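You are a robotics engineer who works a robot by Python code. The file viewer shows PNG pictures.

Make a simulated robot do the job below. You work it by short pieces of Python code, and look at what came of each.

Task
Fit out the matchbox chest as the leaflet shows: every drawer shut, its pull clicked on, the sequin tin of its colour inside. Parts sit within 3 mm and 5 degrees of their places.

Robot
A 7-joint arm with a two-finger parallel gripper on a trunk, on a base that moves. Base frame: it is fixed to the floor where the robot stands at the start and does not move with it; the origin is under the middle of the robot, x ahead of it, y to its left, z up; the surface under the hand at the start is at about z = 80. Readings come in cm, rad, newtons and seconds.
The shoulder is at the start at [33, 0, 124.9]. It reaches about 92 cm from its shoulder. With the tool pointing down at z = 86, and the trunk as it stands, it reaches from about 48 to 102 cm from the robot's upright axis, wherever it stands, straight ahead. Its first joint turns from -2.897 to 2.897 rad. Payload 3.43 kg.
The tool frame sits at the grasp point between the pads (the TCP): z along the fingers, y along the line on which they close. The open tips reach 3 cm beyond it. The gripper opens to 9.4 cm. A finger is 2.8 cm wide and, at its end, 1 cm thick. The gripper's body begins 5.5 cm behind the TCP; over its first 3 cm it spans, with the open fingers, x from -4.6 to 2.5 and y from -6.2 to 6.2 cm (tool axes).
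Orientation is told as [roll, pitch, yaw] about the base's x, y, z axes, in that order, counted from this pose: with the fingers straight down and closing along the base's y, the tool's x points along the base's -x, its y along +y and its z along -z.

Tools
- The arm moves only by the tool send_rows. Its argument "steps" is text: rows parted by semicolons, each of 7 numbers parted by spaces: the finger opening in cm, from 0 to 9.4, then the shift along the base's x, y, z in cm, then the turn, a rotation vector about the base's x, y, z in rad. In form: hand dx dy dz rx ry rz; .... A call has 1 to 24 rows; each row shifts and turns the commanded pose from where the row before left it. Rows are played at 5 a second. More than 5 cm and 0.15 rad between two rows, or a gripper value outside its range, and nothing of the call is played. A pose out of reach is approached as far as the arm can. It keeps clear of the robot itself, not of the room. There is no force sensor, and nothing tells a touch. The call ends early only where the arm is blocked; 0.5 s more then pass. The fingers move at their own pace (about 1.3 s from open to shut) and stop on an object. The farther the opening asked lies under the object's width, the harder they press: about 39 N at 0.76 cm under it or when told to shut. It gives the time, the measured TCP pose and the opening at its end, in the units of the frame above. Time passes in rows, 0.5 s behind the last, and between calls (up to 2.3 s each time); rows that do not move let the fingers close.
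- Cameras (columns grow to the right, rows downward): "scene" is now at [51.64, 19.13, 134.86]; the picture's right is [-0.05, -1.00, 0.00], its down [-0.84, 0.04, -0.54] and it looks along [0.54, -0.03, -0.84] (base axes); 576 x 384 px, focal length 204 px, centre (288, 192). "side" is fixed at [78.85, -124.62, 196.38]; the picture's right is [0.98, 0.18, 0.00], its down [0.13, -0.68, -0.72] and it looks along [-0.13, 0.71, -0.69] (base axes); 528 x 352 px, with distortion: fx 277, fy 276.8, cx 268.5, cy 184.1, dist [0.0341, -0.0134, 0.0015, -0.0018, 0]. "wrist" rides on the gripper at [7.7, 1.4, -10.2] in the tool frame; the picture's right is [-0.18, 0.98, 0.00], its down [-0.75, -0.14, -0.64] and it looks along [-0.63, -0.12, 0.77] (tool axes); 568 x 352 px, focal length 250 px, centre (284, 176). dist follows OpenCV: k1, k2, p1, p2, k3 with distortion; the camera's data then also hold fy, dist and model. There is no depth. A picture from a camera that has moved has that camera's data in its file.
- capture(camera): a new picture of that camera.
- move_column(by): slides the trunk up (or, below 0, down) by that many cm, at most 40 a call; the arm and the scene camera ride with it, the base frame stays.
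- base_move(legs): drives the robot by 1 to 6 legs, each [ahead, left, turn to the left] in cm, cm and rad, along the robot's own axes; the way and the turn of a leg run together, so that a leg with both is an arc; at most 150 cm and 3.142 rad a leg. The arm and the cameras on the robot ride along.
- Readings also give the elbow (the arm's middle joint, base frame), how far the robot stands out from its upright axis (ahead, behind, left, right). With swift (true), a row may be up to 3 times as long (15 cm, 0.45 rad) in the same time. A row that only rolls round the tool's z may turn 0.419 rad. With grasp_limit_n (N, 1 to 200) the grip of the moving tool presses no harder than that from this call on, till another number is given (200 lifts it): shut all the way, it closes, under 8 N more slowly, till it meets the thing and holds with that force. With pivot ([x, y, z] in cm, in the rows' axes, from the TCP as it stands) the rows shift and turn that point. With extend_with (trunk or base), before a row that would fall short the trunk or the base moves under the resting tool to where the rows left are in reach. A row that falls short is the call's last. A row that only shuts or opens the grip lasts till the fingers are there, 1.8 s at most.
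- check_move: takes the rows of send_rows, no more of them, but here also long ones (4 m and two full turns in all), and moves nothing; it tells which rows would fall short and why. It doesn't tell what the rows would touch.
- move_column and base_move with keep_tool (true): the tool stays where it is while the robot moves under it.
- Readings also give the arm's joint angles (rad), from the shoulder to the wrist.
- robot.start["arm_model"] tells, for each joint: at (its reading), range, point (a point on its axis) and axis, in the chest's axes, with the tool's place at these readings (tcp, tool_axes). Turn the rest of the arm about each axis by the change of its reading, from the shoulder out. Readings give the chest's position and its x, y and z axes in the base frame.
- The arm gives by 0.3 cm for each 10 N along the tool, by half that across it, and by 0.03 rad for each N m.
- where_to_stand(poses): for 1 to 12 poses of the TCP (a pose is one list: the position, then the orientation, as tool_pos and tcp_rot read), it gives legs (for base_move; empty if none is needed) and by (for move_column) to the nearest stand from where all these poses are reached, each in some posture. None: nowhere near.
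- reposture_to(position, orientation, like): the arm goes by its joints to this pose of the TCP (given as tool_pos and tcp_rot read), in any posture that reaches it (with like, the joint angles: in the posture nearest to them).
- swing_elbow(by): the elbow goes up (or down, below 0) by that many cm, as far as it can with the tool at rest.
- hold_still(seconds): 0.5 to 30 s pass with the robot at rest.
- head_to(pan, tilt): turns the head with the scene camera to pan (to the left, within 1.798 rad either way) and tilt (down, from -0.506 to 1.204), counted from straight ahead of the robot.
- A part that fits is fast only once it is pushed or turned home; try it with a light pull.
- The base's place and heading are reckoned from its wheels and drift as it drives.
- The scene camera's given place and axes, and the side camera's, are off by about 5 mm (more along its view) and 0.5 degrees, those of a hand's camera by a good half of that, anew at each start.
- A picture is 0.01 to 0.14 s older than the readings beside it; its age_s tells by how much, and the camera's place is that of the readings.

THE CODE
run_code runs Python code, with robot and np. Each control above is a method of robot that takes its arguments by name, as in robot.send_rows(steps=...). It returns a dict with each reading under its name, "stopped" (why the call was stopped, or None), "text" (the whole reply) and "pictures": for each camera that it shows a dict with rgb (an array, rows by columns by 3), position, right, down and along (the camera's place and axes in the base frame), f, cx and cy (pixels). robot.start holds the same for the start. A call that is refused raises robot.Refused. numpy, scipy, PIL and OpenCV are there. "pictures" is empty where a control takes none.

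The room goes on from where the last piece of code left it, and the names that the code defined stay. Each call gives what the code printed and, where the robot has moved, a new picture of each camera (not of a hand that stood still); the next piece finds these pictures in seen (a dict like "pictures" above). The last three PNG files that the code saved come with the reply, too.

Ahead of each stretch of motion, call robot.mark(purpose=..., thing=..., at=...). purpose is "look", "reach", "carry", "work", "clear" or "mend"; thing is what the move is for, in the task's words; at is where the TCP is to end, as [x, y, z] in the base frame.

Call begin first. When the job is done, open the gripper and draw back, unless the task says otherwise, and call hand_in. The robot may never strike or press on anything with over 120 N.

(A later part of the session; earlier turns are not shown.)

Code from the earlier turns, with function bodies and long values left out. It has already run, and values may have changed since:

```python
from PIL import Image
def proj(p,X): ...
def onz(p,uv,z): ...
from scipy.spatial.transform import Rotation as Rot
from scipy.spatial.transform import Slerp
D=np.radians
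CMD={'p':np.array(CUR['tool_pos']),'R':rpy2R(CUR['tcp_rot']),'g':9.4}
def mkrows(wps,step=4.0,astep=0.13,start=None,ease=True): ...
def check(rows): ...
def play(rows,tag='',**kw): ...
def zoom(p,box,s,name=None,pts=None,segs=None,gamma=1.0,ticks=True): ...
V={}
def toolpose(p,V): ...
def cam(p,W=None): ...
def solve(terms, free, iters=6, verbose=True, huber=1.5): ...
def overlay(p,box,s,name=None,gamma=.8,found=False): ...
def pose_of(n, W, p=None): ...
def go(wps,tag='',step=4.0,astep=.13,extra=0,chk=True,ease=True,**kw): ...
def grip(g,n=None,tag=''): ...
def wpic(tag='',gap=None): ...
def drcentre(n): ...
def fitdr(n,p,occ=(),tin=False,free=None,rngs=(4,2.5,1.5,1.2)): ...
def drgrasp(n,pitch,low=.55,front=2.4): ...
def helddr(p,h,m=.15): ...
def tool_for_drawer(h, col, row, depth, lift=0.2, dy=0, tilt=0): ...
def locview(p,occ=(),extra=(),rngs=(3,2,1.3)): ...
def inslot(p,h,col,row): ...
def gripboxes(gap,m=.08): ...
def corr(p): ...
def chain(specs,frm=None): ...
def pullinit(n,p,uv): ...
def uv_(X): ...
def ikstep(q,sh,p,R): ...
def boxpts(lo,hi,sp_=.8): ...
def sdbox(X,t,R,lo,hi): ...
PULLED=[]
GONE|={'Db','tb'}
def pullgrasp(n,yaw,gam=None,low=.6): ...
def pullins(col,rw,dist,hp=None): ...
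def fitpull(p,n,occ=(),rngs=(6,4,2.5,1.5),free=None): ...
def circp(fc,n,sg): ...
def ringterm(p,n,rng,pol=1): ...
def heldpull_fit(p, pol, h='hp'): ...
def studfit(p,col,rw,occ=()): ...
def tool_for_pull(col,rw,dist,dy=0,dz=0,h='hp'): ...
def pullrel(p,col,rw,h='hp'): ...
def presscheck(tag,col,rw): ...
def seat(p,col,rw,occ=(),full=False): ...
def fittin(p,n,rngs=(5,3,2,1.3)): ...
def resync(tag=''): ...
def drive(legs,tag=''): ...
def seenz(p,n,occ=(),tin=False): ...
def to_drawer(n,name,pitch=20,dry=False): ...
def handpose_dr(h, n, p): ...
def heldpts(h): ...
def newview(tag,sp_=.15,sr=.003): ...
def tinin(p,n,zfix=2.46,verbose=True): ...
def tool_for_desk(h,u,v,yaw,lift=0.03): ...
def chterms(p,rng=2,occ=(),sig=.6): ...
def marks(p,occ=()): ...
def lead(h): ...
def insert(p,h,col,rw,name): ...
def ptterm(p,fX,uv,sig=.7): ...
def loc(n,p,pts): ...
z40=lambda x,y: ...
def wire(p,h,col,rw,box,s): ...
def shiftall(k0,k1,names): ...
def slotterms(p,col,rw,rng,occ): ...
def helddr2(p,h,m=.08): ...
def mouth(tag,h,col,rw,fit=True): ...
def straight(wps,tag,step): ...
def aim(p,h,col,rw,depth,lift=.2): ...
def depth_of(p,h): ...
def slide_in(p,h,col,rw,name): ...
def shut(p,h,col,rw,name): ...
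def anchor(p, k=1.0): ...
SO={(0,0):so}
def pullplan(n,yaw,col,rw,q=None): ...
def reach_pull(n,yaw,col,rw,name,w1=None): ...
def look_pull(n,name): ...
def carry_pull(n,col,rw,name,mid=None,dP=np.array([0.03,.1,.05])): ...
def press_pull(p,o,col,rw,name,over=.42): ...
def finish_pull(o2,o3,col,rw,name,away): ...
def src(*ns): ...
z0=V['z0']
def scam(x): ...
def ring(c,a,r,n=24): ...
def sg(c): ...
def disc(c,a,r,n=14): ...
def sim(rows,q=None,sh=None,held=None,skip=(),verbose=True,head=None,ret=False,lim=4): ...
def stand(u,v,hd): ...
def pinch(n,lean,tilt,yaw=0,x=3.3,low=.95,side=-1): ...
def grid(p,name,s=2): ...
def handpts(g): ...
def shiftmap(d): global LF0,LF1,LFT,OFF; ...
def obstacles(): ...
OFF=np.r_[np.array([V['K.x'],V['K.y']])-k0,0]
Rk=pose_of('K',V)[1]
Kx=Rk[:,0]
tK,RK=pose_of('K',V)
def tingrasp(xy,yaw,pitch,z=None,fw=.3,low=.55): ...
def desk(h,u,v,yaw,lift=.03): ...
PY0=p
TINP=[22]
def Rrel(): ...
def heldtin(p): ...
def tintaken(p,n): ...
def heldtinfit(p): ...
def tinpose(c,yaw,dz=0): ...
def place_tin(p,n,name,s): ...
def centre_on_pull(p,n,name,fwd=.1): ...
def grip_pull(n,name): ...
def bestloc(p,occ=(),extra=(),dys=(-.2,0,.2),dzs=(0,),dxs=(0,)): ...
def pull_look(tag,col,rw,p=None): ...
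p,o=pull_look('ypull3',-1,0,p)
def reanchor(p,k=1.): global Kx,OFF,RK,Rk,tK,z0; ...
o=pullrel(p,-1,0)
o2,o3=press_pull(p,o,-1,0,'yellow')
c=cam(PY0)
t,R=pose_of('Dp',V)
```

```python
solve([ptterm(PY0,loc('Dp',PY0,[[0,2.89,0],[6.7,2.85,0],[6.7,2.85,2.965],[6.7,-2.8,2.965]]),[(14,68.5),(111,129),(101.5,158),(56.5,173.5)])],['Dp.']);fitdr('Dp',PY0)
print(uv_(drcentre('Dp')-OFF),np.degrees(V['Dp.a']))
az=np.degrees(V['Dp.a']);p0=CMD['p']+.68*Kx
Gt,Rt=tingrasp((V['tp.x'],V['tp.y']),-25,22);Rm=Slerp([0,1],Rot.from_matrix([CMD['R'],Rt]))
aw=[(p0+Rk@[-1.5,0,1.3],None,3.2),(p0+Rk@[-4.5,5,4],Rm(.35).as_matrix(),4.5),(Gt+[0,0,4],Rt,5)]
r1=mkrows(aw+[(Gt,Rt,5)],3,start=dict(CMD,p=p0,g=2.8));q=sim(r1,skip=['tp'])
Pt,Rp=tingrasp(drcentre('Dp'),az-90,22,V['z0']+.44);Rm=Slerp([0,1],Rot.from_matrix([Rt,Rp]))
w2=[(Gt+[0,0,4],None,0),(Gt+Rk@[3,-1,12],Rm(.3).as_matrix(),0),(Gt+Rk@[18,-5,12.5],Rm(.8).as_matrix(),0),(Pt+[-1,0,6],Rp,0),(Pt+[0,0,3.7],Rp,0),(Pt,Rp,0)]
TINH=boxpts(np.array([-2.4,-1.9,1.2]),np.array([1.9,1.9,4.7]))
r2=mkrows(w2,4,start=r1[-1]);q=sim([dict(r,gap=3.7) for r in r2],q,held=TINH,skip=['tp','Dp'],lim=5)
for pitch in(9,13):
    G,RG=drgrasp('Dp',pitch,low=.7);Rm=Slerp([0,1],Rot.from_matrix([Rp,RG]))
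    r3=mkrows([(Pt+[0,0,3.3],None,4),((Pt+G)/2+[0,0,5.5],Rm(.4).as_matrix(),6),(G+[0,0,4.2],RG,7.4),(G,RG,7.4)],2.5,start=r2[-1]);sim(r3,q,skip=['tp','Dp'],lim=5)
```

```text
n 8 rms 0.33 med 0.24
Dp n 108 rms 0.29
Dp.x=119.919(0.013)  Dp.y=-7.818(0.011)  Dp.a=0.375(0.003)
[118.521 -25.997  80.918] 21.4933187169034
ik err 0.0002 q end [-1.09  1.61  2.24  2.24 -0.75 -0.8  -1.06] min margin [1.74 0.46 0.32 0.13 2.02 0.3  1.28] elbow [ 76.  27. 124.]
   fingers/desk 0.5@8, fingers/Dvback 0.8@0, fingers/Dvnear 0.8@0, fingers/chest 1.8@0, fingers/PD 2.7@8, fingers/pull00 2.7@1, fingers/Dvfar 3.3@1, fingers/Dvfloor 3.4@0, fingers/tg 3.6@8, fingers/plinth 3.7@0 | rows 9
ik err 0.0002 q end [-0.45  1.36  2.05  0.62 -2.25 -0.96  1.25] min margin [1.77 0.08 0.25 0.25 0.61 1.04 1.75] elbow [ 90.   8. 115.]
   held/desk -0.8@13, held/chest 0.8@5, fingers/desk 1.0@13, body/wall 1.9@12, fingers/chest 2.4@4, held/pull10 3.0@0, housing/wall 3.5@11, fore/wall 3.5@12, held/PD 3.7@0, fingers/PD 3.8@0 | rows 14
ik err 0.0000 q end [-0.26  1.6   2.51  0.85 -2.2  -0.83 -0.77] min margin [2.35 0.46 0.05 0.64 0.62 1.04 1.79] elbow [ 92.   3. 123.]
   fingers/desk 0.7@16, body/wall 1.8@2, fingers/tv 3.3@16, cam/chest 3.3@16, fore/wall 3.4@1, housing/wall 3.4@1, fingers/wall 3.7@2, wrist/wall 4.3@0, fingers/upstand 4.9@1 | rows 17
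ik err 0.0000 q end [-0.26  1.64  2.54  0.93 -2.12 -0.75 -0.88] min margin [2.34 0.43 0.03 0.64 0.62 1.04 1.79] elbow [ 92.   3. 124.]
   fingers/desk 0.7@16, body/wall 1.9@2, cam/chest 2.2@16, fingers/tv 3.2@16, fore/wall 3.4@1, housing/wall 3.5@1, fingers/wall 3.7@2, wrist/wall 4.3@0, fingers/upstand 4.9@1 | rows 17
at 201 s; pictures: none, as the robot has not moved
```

```python
def finish_pull(o2,o3,col,rw,name,away,first=(-1.8,0,.6),nxt=None):
    d=o2[0]-o3[0]+.1
    play(chain([(Rk@[d*.55,0,0],0),(Rk@[d*.45,0,0],0)]),name+'pull7')
    p0=CMD['p'].copy();wps=[(p0+Rk@first,None,3.2)]+away(p0)
    robot.mark(purpose='clear',thing='pull on the %s drawer'%name,at=list(wps[0][0]))
    grip(2.8);PULLED.append((col,rw));p=newview(name+'pull7b',.15,.002);bestloc(p,(),marks(p));seat(p,col,rw);overlay(p,(200,80,460,230),5.5,'b.png',gamma=.7)
    sim(mkrows(wps,3))
    if nxt:robot.mark(purpose='reach',thing=nxt[0],at=list(nxt[1]))
    go(wps,name+'pull8',step=3)
    return newview(name+'pull8',.15,.002)
Rm=Slerp([0,1],Rot.from_matrix([CMD['R'],Rt]))
p=finish_pull(o2,o3,-1,0,'yellow',lambda p0:[(p0+Rk@[-4.3,5,4],Rm(.35).as_matrix(),4.5),(Gt+[0,0,3.5],Rt,5)],first=(-1.5,0,1.1),nxt=('pink sequin tin',Gt))
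fittin(p,'tp');overlay(p,(150,40,450,240),4.5,'a.png',gamma=.8)
```

```text
t 202.0 pos [96.06, -15.02, 86.83] rot [-0.009, -0.789, 0.167] gap 1.62 stopped None 
 q [-0.737, 1.168, 1.95, 2.208, -0.248, -1.653, -1.719] elbow [83.01, 15.33, 109.1] base [23.08, -3.27, -0.018] chest [55.81, -4.25, 124.89]
 err [-0.056 -0.05   0.153] [-0.006 -0.004  0.001] rows 2
t 203.0 pos [96.12, -14.99, 86.66] rot [-0.009, -0.789, 0.167] gap 2.81 stopped None 
 q [-0.737, 1.168, 1.95, 2.206, -0.248, -1.651, -1.717] elbow [83.01, 15.33, 109.1] base [23.09, -3.27, -0.018] chest [55.82, -4.24, 124.88]
 err [ 0.004 -0.02  -0.017] [-0.006 -0.004  0.001] rows 1
pic 101 camtool [  7.621   1.447 -10.045] fused-cmd [0.058 0.08  0.001] [-0.005 -0.002  0.001]
[(np.int64(223), 237, np.float64(0.51)), (np.int64(223), 236, np.float64(0.48)), (np.int64(155), 179, np.float64(0.65))]
loc n 238 rms 0.5
v101.x=-0.010(0.009)  v101.rx=-0.001(0.001)  v101.y=-0.019(0.008)  v101.ry=0.003(0.001)  v101.z=0.038(0.005)  v101.rz=-0.001(0.001)
pull foot vs seat [ 0.297 -0.022  0.002] 49 0.74
ik err 0.0001 q end [-1.11  1.69  2.18  2.29 -0.84 -0.81 -1.04] min margin [1.75 0.48 0.38 0.14 2.02 0.3  1.28] elbow [ 75.  28. 127.]
   fingers/pull-10 0.6@0, fingers/Dvback 0.6@0, fingers/Dvnear 0.7@0, fingers/chest 1.9@0, fingers/tp 2.1@7, fingers/pull00 2.6@1, fingers/Dvfloor 3.2@0, fingers/Dvfar 3.3@1, fingers/plinth 3.6@0, fingers/desk 3.6@0 | rows 8
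t 205.4 pos [88.46, -1.58, 88.17] rot [-0.006, -0.38, -0.435] gap 4.97 stopped None 
 q [-1.318, 1.443, 2.019, 2.283, -0.92, -1.023, -0.719] elbow [68.74, 30.1, 118.1] base [23.09, -3.27, -0.018] chest [55.81, -4.22, 124.74]
 err [ 0.21  -0.006 -0.104] [-0.003  0.006 -0.001] rows 8
pic 102 camtool [  7.646   1.458 -10.18 ] fused-cmd [ 0.13   0.057 -0.007] [-0.003  0.005 -0.   ]
tp 64 0.62 [89.   -1.92] -> 88.88 -1.88
at 205 s; pictures: scene, wrist, side, b.png, a.png
```

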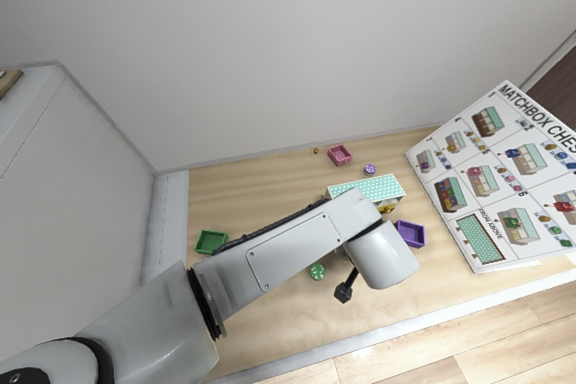

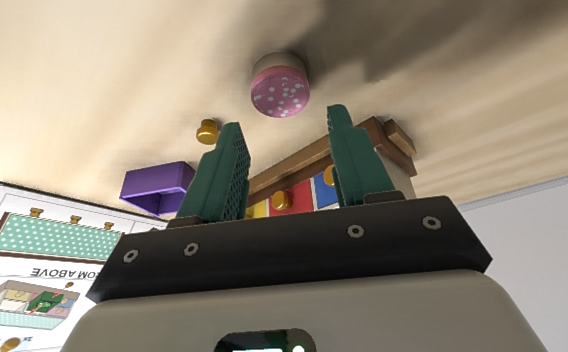

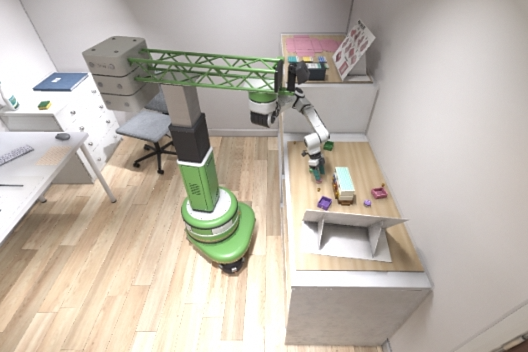

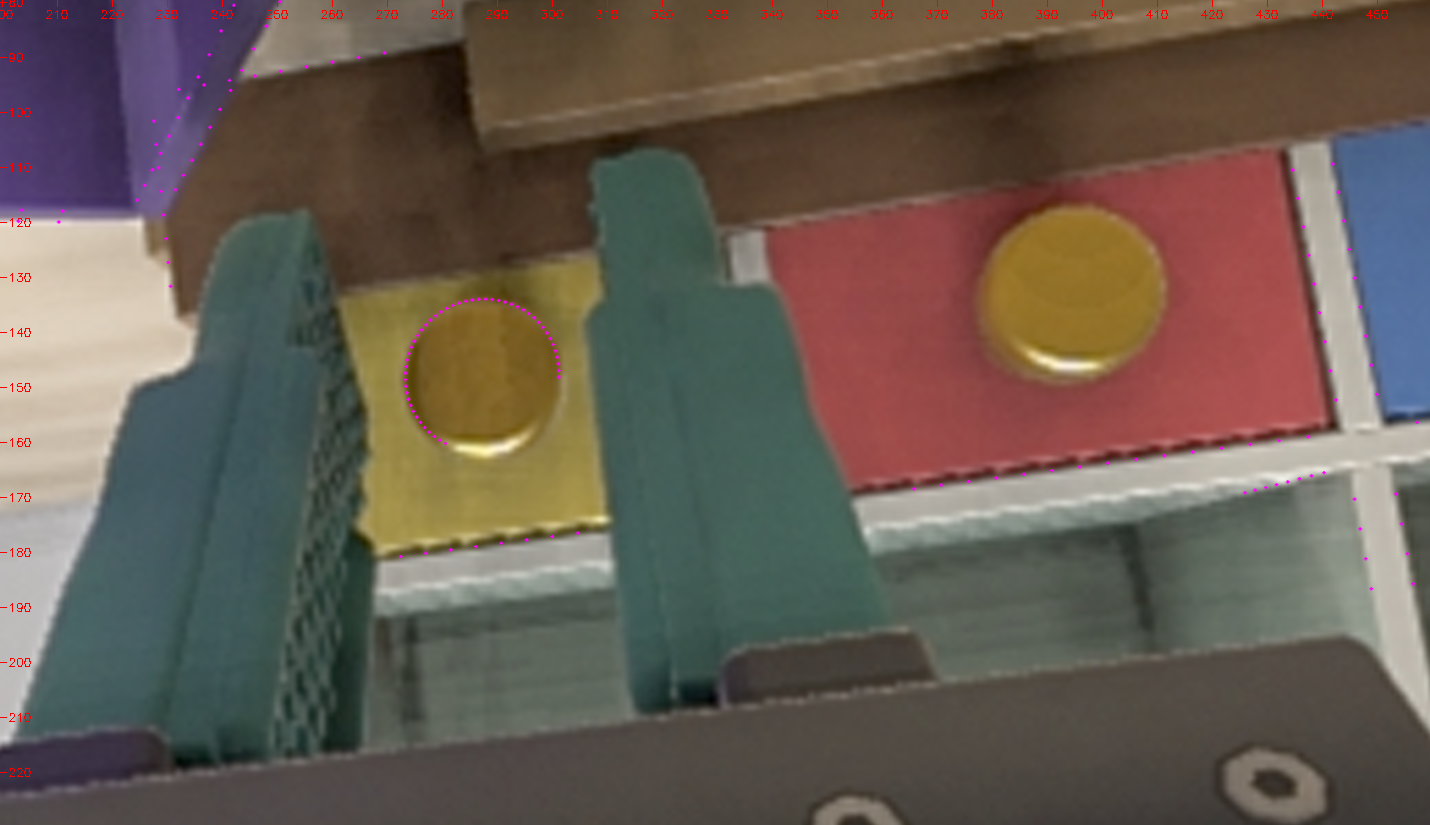

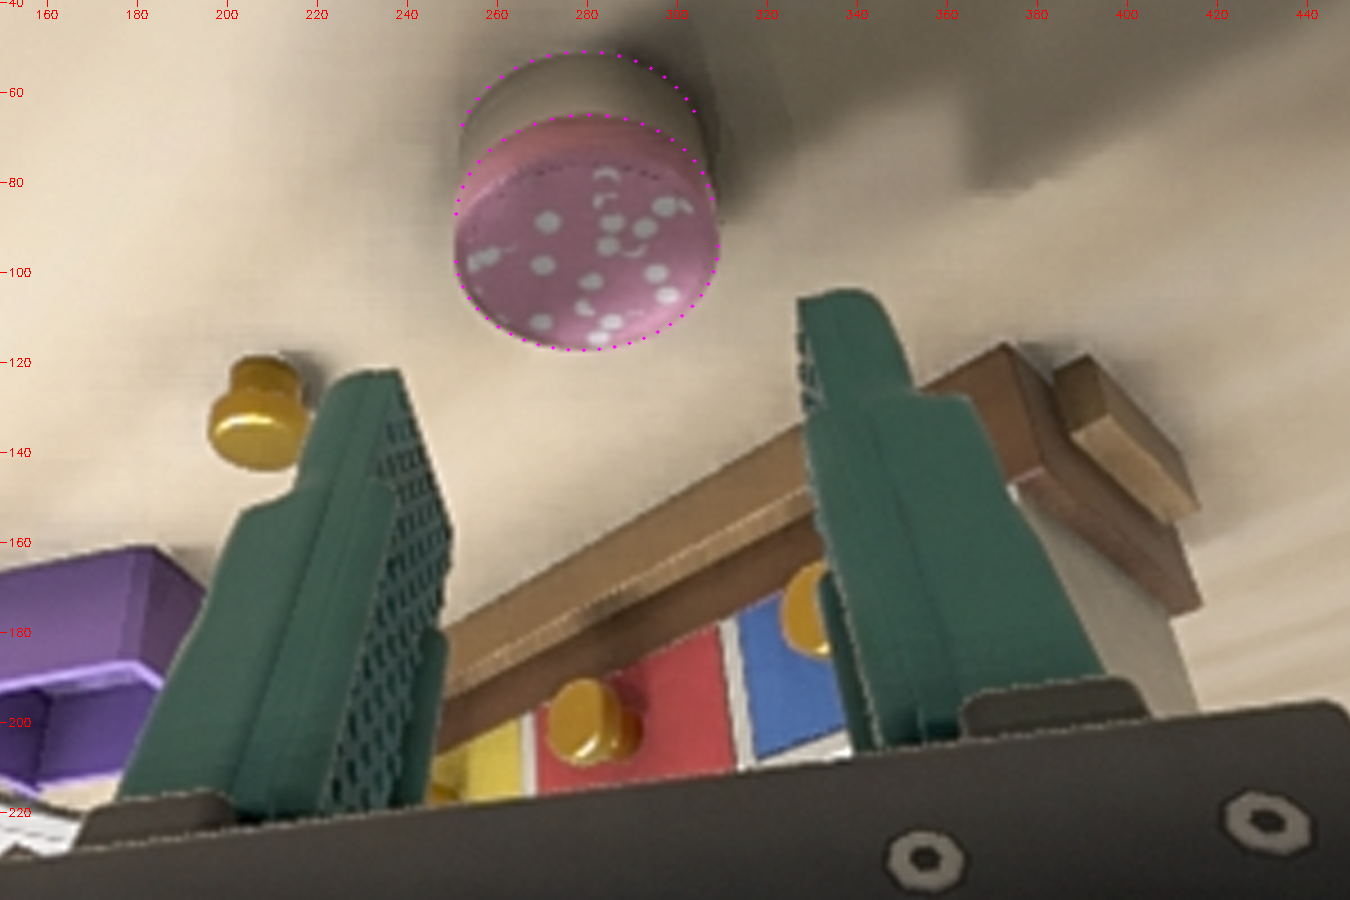

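```python
def take_tin(p,n,name,yaw,pitch):
    TINP[0]=pitch;dP,dR=corr(p);Gt,Rt=tingrasp((V[n+'.x'],V[n+'.y']),yaw,pitch);Gt=Gt+dP*[1,1,0]
    robot.mark(purpose='reach',thing=name+' sequin tin',at=list(Gt))
    go([(Gt+[0,0,1.6],Rt,5),(Gt,Rt,5)],name+'tin1',step=2)
    p=wpic(name+'tin1');fittin(p,n);t,R=toolpose(p,V);x=R.T@(np.array([V[n+'.x'],V[n+'.y'],V['z0']+1.97])-t);print('tin top in tool',x);assert abs(x[1])<.35 and abs(x[0])<.6
    tintaken(p,n);grip(0,12);p=wpic(name+'tin2');heldtinfit(p);assert abs(p['gap']-3.66)<.15
    return p
p=take_tin(p,'tp','pink',-25,22)
Gt=CMD['p'].copy();Pt,Rp=tinpose(drcentre('Dp'),np.degrees(V['Dp.a'])-90);Rm=Slerp([0,1],Rot.from_matrix([CMD['R'],Rp]))
w2=[(Gt+[0,0,4],None,0),(Gt+Rk@[3,-1,13],Rm(.3).as_matrix(),0),(Gt+Rk@[18,-5,13.5],Rm(.8).as_matrix(),0),(Pt+[-1.5,0,6.5],Rp,0),(Pt+[0,0,3.7],Rp,0)]
q,best,_,_=sim([dict(r,gap=3.7) for r in mkrows(w2,4)],held=TINH,lim=5,ret=True);assert best[('held','chest')][0]>1.4
robot.mark(purpose='carry',thing='pink sequin tin',at=list(Pt))
go(w2,'ptin3')
p=wpic('ptin3');fitdr('Dp',p,heldtin(p));heldtinfit(p);overlay(p,(190,30,390,190),6,'a.png');sim([dict(CMD,gap=3.7)],lim=6)
```

```text
t 206.3 pos [88.14, -1.54, 84.88] rot [-0.004, -0.383, -0.435] gap 4.97 stopped None 
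 q [-1.325, 1.381, 2.087, 2.236, -0.834, -0.997, -0.712] elbow [68.37, 29.82, 115.91] base [23.09, -3.26, -0.018] chest [55.81, -4.21, 124.74]
 err [0.136 0.051 0.106] [-0.003  0.002 -0.   ] rows 3
pic 103 camtool [  7.705   1.453 -10.064] fused-cmd [0.093 0.107 0.06 ] [-0.002  0.003  0.001]
tp 64 0.61 [88.88 -1.88] -> 88.96 -1.96
tin top in tool [-0.183 -0.06   2.171]
t 207.9 pos [88.12, -1.56, 84.86] rot [-0.006, -0.381, -0.435] gap 3.64 stopped None 
 q [-1.325, 1.381, 2.087, 2.236, -0.834, -0.998, -0.712] elbow [68.37, 29.82, 115.91] base [23.09, -3.27, -0.018] chest [55.81, -4.21, 124.74]
 err [0.116 0.031 0.086] [-0.004  0.005 -0.001] rows 1
pic 104 camtool [  7.721   1.433 -10.061] fused-cmd [0.08  0.099 0.049] [-0.002  0.004  0.001]
htin.x=-0.212(0.017)  htin.y=0.006(0.010)  htin.z=2.088(0.034)
ik err 0.0002 q end [-0.51  1.33  1.75  0.69 -1.92 -1.08  1.13] min margin [1.54 0.49 0.52 0.25 0.94 0.92 1.87] elbow [ 89.  10. 115.]
   held/Dp -0.3@13, held/desk 1.0@0, fingers/Dp 1.5@13, held/chest 1.7@5, body/wall 1.9@13, fingers/desk 2.8@0, housing/wall 2.9@13, fore/wall 3.0@13, held/pull10 3.2@1, fingers/chest 3.5@5 | rows 14
t 211.2 pos [122.73, -5.72, 88.99] rot [-0.002, -0.388, -1.196] gap 3.64 stopped None 
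 q [-0.529, 1.253, 1.499, 0.689, -1.665, -1.18, 1.112] elbow [88.59, 10.21, 113.36] base [23.09, -3.26, -0.018] chest [55.81, -4.21, 124.76]
 err [ 0.037 -0.046  0.104] [-0.004  0.    -0.001] rows 14
pic 105 camtool [  7.639   1.275 -10.158] fused-cmd [0.001 0.083 0.103] [-0.004 -0.    -0.   ]
Dp n 83 rms 0.36
Dp.x=120.149(0.009)  Dp.y=-7.837(0.010)  Dp.a=0.379(0.003)
htin.x=-0.209(0.018)  htin.y=0.001(0.011)  htin.z=2.087(0.034)
ik err 0.0002 q end [-0.51  1.25  1.5   0.68 -1.66 -1.18  1.12] min margin [2.35 0.91 1.06 0.65 1.2  0.83 1.89] elbow [ 88.  10. 113.]
   fingers/Dp 1.5@0, body/wall 1.9@0, housing/wall 2.7@0, fore/wall 2.9@0, fingers/wall 4.0@0, wrist/wall 4.3@0, fingers/desk 4.7@0, fingers/upstand 5.2@0, fingers/PF 5.6@0 | rows 1
at 211 s; pictures: scene, wrist, side, a.png
```

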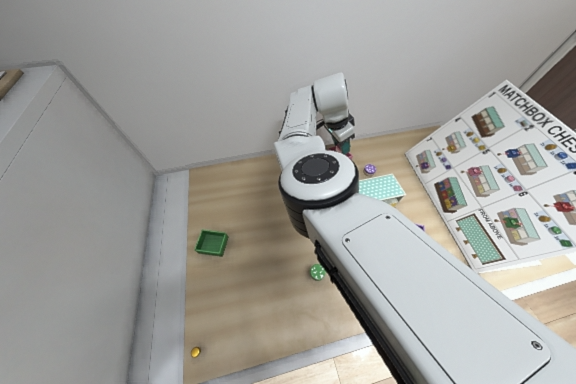

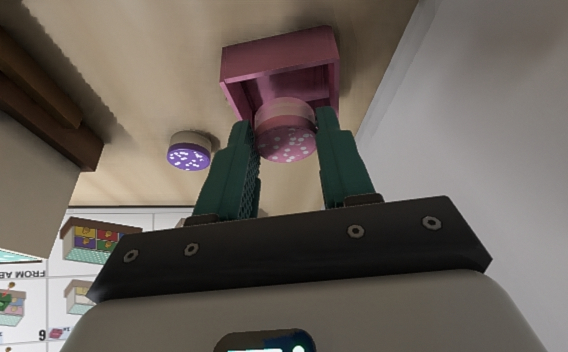

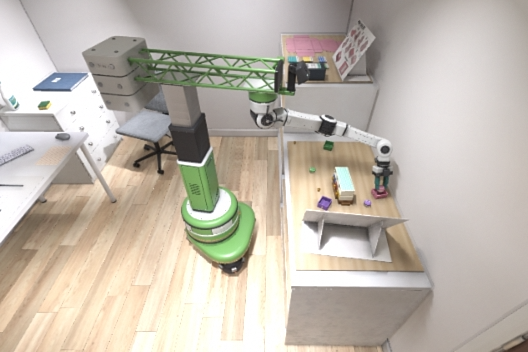

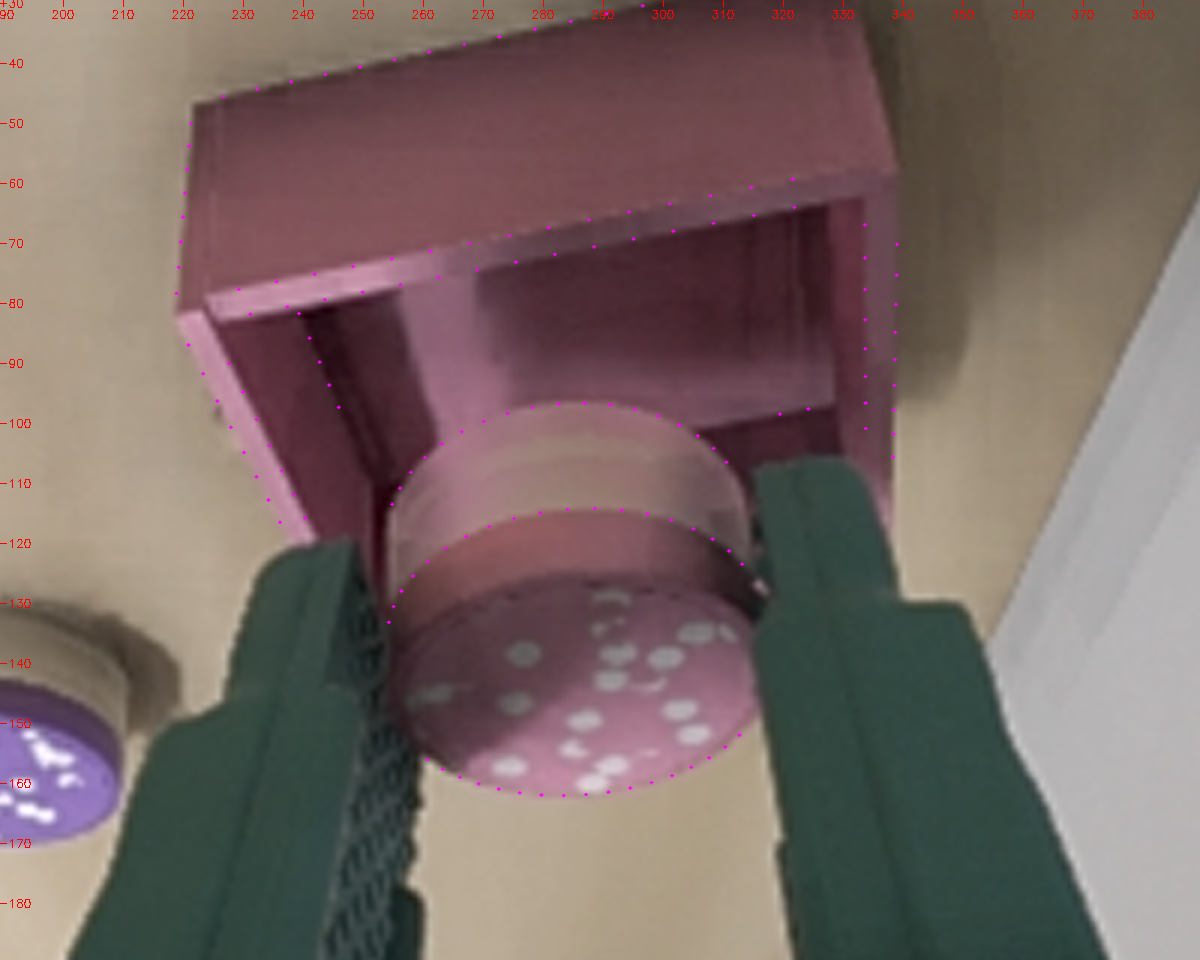

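```python
X=onz(cam(p),(188.5,158),z0+1.97);V['tv.x'],V['tv.y']=X[:2];fittin(p,'tv')
def place_tin(p,n,name,s):
    c=seenz(p,n,heldtin(p));dP,dR=corr(p);tgt,R=tinpose(c,np.degrees(V[n+'.a'])+s);tgt=tgt+dP;print('centre',c,'target',tgt,'shift',tgt-CMD['p'])
    go([(tgt+[0,0,2.4],dR@R,0),(tgt,dR@R,0)],name+'tinset',step=1.6)
    q=wpic(name+'tinset');fitdr(n,q,heldtin(q));c=seenz(q,n,heldtin(q));t,Rt=toolpose(q,V);td,Rd=pose_of(n,V)
    o=Rd.T@(t+Rt@[V['htin.'+k] for k in'xyz']-c);print('tin in drawer',o);return q,o
p,o=place_tin(p,'Dp','pink',-90);overlay(p,(190,70,390,220),6,'a.png')
to_drawer('Dp','pink',15,dry=True)
```

```text
tv 58 0.4 [116.12 -15.26] -> 116.07 -15.63
centre [123.283  -6.596  80.907] target [122.92   -5.774  85.072] shift [ 0.227 -0.1   -3.814]
t 212.4 pos [122.99, -5.8, 85.19] rot [-0.001, -0.378, -1.196] gap 3.64 stopped None 
 q [-0.461, 1.206, 1.513, 0.546, -1.693, -1.129, 1.203] elbow [88.69, 7.27, 111.84] base [23.09, -3.26, -0.018] chest [55.84, -4.16, 125.06]
 err [ 0.07  -0.026  0.118] [ 0.001  0.003 -0.005] rows 4
pic 106 camtool [  7.717   1.369 -10.049] fused-cmd [0.053 0.114 0.056] [ 0.003  0.002 -0.003]
Dp n 66 rms 0.78
Dp.x=120.120(0.014)  Dp.y=-7.708(0.012)  Dp.a=0.381(0.004)
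tin in drawer [ 0.079 -0.042  2.424]
ik err 0.0000 q end [-0.45  1.33  1.75  0.93 -1.25 -1.13 -0.98] min margin [2.27 0.77 0.81 0.57 1.18 0.82 1.84] elbow [ 90.   8. 116.]
   fingers/desk 0.5@16, cam/chest 1.6@16, body/wall 1.7@1, housing/wall 2.7@1, fore/wall 2.9@1, fingers/tv 3.5@16, fingers/wall 3.5@2 | rows 17
at 212 s; pictures: scene, wrist, side, a.png
```

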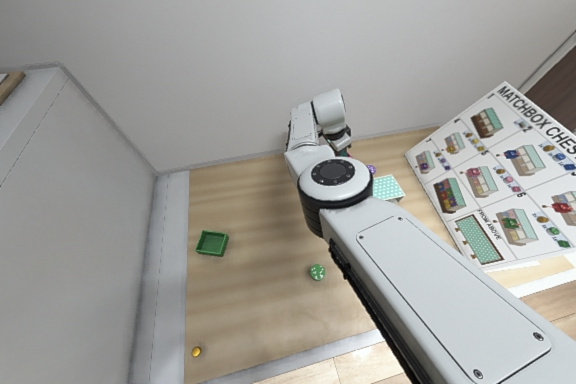

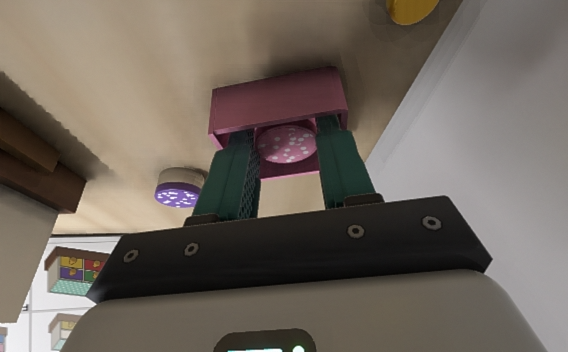

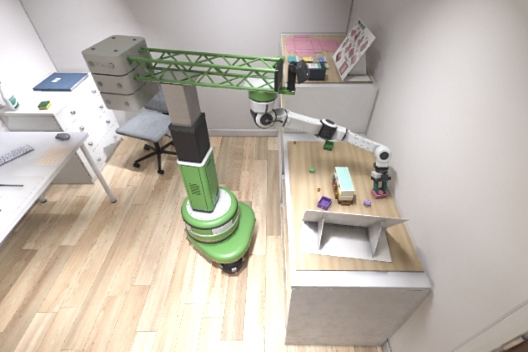

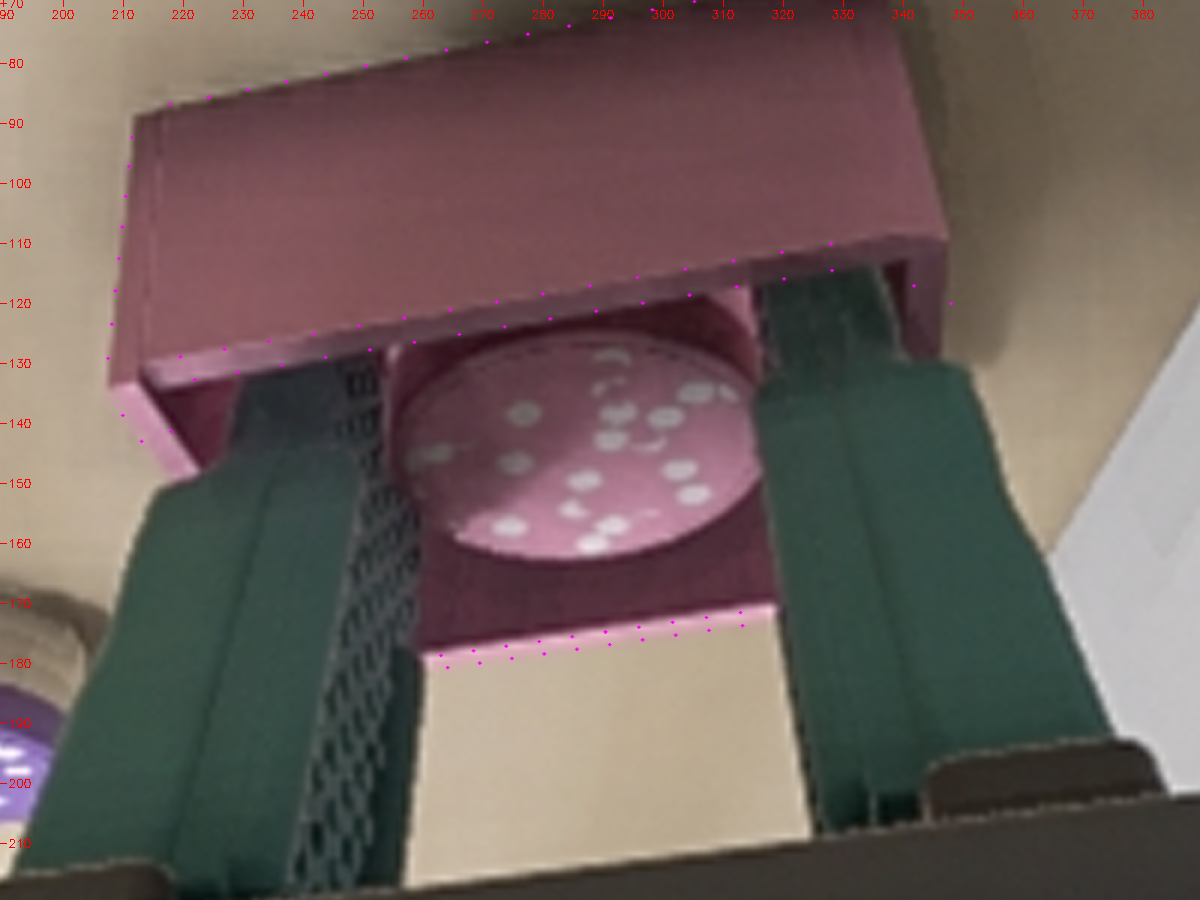

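```python
robot.mark(purpose='clear',thing='pink sequin tin',at=list(CMD['p']+[0,0,3.3]))
grip(4.0)
p=to_drawer('Dp','pink',14)
```

```text
t 213.0 pos [122.9, -5.71, 85.09] rot [-0.001, -0.378, -1.195] gap 3.98 stopped None 
 q [-0.459, 1.206, 1.511, 0.543, -1.695, -1.131, 1.206] elbow [88.86, 7.48, 112.12] base [23.09, -3.27, -0.018] chest [55.86, -4.16, 125.04]
 err [-0.02   0.064  0.018] [ 0.001  0.003 -0.004] rows 1
ik err 0.0000 q end [-0.44  1.33  1.75  0.91 -1.28 -1.14 -0.96] min margin [2.27 0.77 0.82 0.58 1.18 0.82 1.84] elbow [ 90.   8. 116.]
   fingers/desk 0.5@16, body/wall 1.7@2, cam/chest 1.9@16, housing/wall 2.7@1, fore/wall 2.9@1, fingers/wall 3.5@2, fingers/tv 3.5@16, fingers/upstand 3.9@0 | rows 17
t 217.0 pos [120.48, -7.47, 84.71] rot [-0.006, -0.241, 0.383] gap 7.37 stopped None 
 q [-0.456, 1.335, 1.754, 0.908, -1.292, -1.131, -0.949] elbow [89.93, 8.12, 115.61] base [23.09, -3.27, -0.018] chest [55.71, -4.1, 124.86]
 err [ 0.067  0.121 -0.008] [-0.007  0.001  0.   ] rows 17
pic 107 camtool [  7.683   1.35  -10.227] fused-cmd [0.036 0.186 0.026] [-0.006  0.003 -0.   ]
Dp n 112 rms 0.37
Dp.x=120.095(0.008)  Dp.y=-7.789(0.008)  Dp.a=0.379(0.003)
107 tin off centre [-0.   -0.03] top 2.47 29 0.34
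at 217 s; pictures: scene, wrist, side, a.png
```

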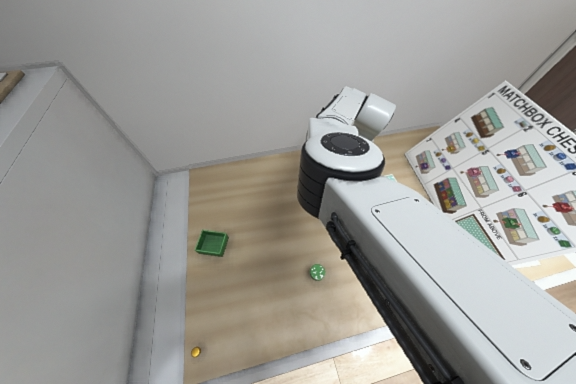

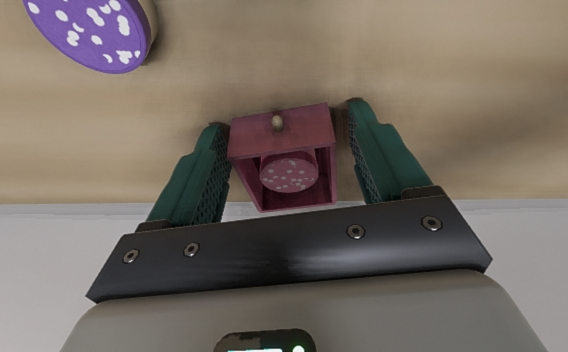

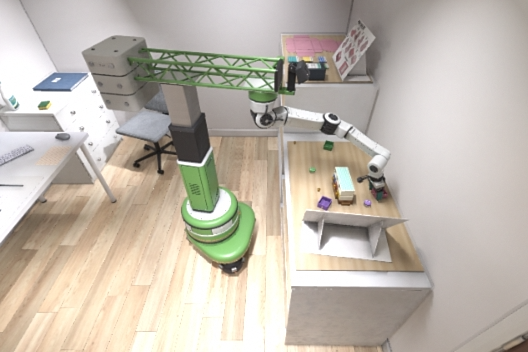

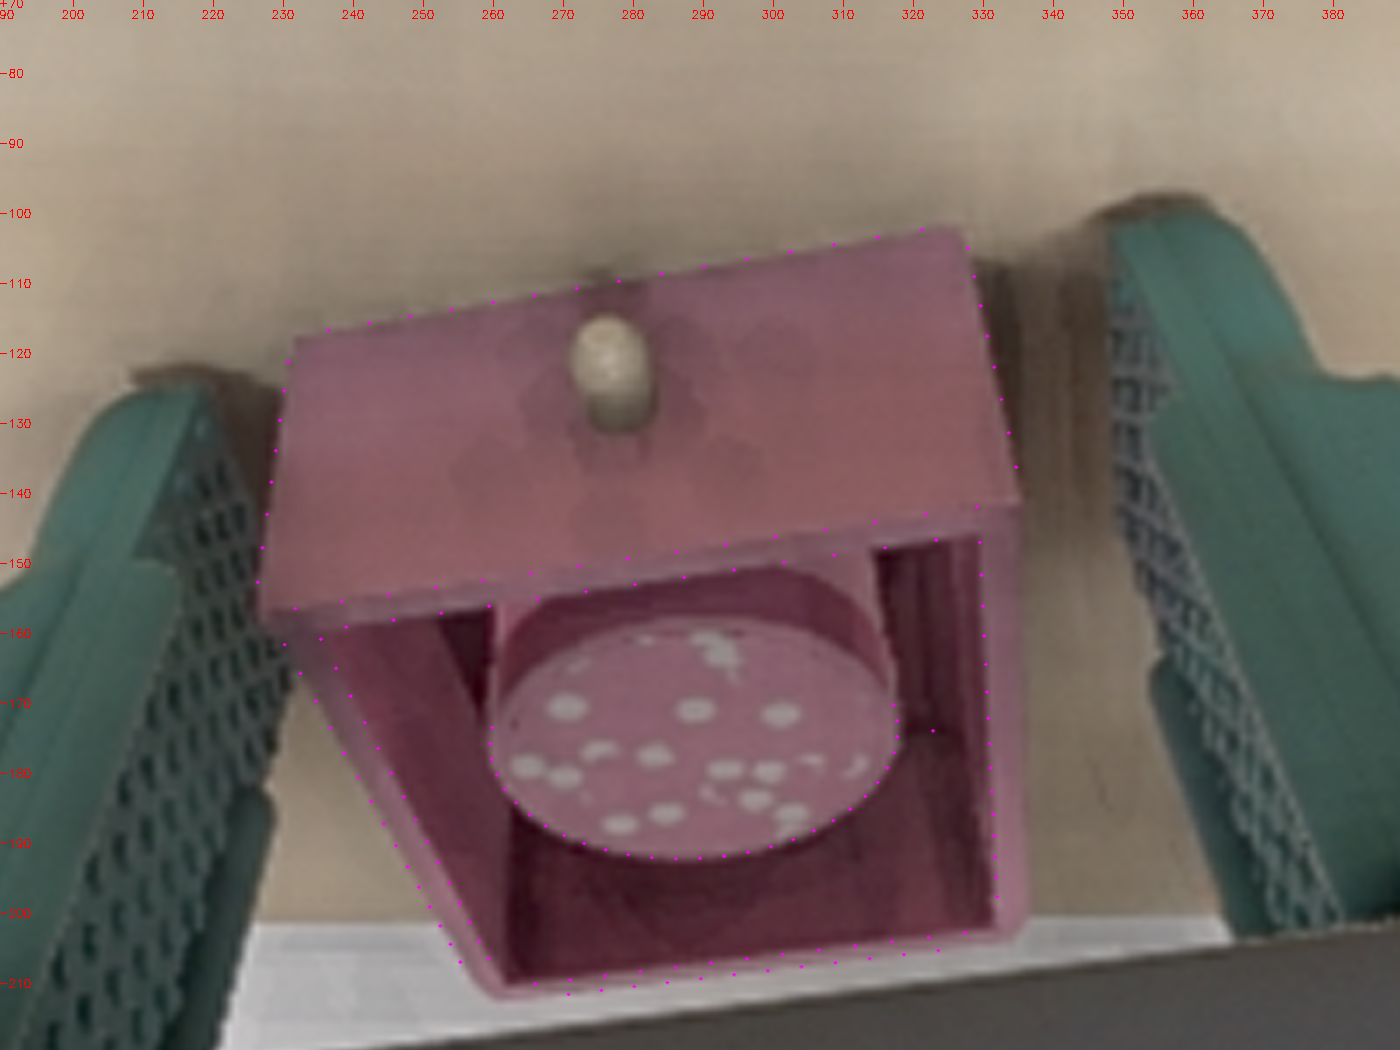

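```python
handpose_dr('hk','Dp',p);grip(0,14);GONE.add('Dp');p=wpic('pdr2');fitdr('hk',p,(),True,rngs=(2,1.5,1.2));tinin(p,'hk')
G=CMD['p'].copy();A,RA=tool_for_drawer('hk',1,1,-.45,lift=.22);A=A+Rk@[0,-.03,0]
Rm=Slerp([0,1],Rot.from_matrix([CMD['R'],RA]));print(Rk.T@(A-G))
wps=[(G+[0,0,3],None,0),(G+Rk@[-3.5,1.5,9.5],Rm(.25).as_matrix(),0),(G+Rk@[-11,4.5,12.8],Rm(.6).as_matrix(),0),(A+Rk@[2,-1,5.9],RA,0),(A+Rk@[-2.2,-.2,3.6],RA,0),(A+Rk@[-2.4,0,.5],RA,0)]
rows=mkrows(wps,2.2,.08);rows+=chain([(Rk@[.6,0,-.35],0),(Rk@[.8,0,-.15],0),(Rk@[.65,0,0],0),(Rk@[.35,0,0],0)],rows[-1])
q,best,_,Q=sim([dict(r,gap=5.8) for r in rows],held=heldpts('hk'),lim=4,ret=True);print(check(rows))
O=obstacles()['chest'];print([round(sdbox(r['p']+heldpts('hk')@r['R'].T,*O).min(),1) for r in rows])
```

```text
hk.x=1.346(0.000)  hk.y=0.020(0.000)  hk.z=3.639(0.000)  hk.a=0.000(0.000)  hk.b=0.240(0.000)  hk.c=0.000(0.000)
t 219.0 pos [120.46, -7.47, 84.69] rot [0.001, -0.241, 0.38] gap 5.77 stopped None 
 q [-0.452, 1.335, 1.752, 0.904, -1.29, -1.136, -0.951] elbow [89.72, 8.02, 115.64] base [23.09, -3.27, -0.018] chest [55.71, -4.1, 124.86]
 err [ 0.047  0.121 -0.028] [-0.     0.003 -0.001] rows 1
pic 108 camtool [  7.768   1.333 -10.167] fused-cmd [0.018 0.171 0.006] [-0.     0.005  0.   ]
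hk n 86 rms 0.49
hk.x=1.233(0.017)  hk.y=0.005(0.009)  hk.z=3.615(0.024)  hk.a=-0.003(0.002)  hk.b=0.242(0.002)  hk.c=0.001(0.002)
108 tin off centre [-0.   -0.08] top 2.47 28 0.34
[-28.389   9.17    6.859]
ik err 0.0003 q end [-1.06  1.52  1.91  2.21 -1.08 -1.28 -1.42] min margin [1.79 0.56 0.64 0.26 1.52 0.67 1.53] elbow [ 77.  26. 122.]
   held/chest 0.5@24, held/desk 1.3@0, held/pull10 1.5@22, fingers/desk 1.9@0, held/pull00 2.9@23, fingers/chest 2.9@13, held/upstand 3.0@0, cam/chest 3.0@0, held/PF 3.0@0, held/wall 3.4@0 | rows 25
every row is in reach
[np.float64(12.5), np.float64(12.5), np.float64(11.9), np.float64(10.8), np.float64(9.5), np.float64(8.2), np.float64(6.5), np.float64(4.9), np.float64(3.5), np.float64(2.5), np.float64(2.4), np.float64(2.4), np.float64(2.4), np.float64(2.4), np.float64(2.4), np.float64(2.4), np.float64(2.3), np.float64(2.0), np.float64(2.7), np.float64(2.8), np.float64(2.9), np.float64(2.3), np.float64(1.5), np.float64(0.8), np.float64(0.5)]
at 219 s; pictures: scene, wrist, side
```

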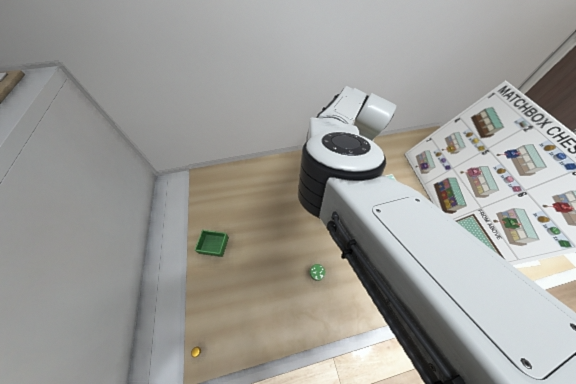

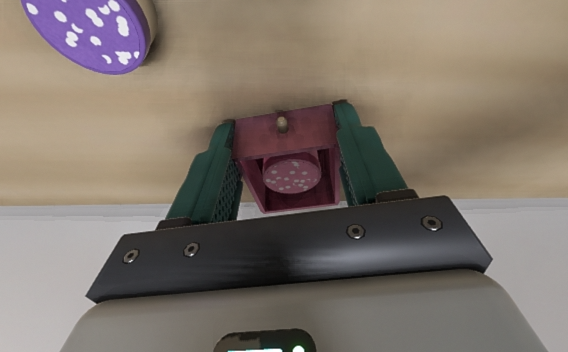

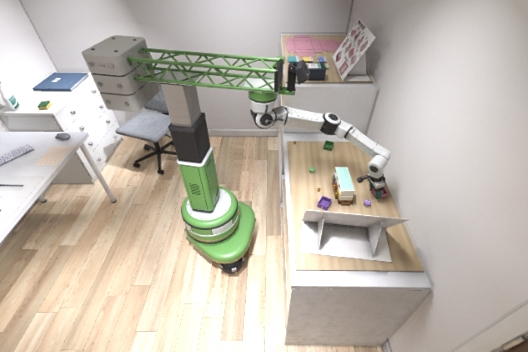

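```python
rows=mkrows(wps,2.32,.08);rows+=chain([(Rk@[.6,0,-.35],0),(Rk@[.8,0,-.15],0),(Rk@[.65,0,0],0),(Rk@[.35,0,0],0)],rows[-1]);print(len(rows))
def mouth(tag,h,col,rw,fit=True,multi=True):
    p=newview(tag,.15,.002)
    if fit:fitdr(h,p,(),True,rngs=(2,1.5,1.2))
    ex=marks(p)+[lambda r:slotterms(p,col,rw,r,helddr2(p,h))]
    T=bestloc(p,helddr(p,h,.12),ex);r=T[-1](V);print('slot pts',len(r),np.sqrt((r**2).mean()).round(2) if len(r) else'')
    inslot(p,h,col,rw);print('cmd-seen',pose_of('K',V)[1].T@corr(p)[0]);return p
robot.mark(purpose='carry',thing='pink drawer',at=list(A+4.4*Kx))
play(rows,'pmouth')
p=mouth('pmouth','hk',1,1);tinin(p,'hk');overlay(p,(90,60,420,250),4.4,'a.png',gamma=.7);Image.fromarray(wire(p,'hk',1,1,(220,130,370,225),9)).save('b.png')
```

```text
24
t 224.8 pos [91.0, -3.02, 91.6] rot [-0.002, -0.244, 0.16] gap 5.77 stopped None 
 q [-1.182, 1.26, 1.759, 2.224, -0.983, -1.534, -1.236] elbow [73.09, 26.73, 112.63] base [23.09, -3.27, -0.018] chest [55.82, -4.2, 124.99]
 err [ 0.061 -0.044  0.023] [-0.    -0.003 -0.   ] rows 24
pic 109 camtool [  7.715   1.421 -10.147] fused-cmd [0.027 0.056 0.038] [ 0.001 -0.001 -0.001]
hk n 89 rms 0.43
hk.x=1.231(0.016)  hk.y=0.005(0.009)  hk.z=3.612(0.023)  hk.a=-0.002(0.002)  hk.b=0.240(0.002)  hk.c=0.001(0.002)
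[(np.int64(183), 192, np.float64(0.66)), (np.int64(193), 201, np.float64(0.49)), (np.int64(193), 201, np.float64(0.48))]
loc n 201 rms 0.48
v109.x=0.069(0.037)  v109.rx=-0.002(0.001)  v109.y=-0.076(0.017)  v109.ry=-0.000(0.002)  v109.z=-0.019(0.037)  v109.rz=-0.001(0.002)
slot pts 7 0.92
back [-0.354 -0.08   0.255]
front [-7.109 -0.07   0.242]
ang (yaw,pitch,roll deg) [-0.087 -0.109 -0.097]
cmd-seen [-0.092  0.034 -0.019]
109 tin off centre [-0.01 -0.08] top 2.46 28 0.37
at 225 s; pictures: scene, wrist, side, a.png, b.png
```

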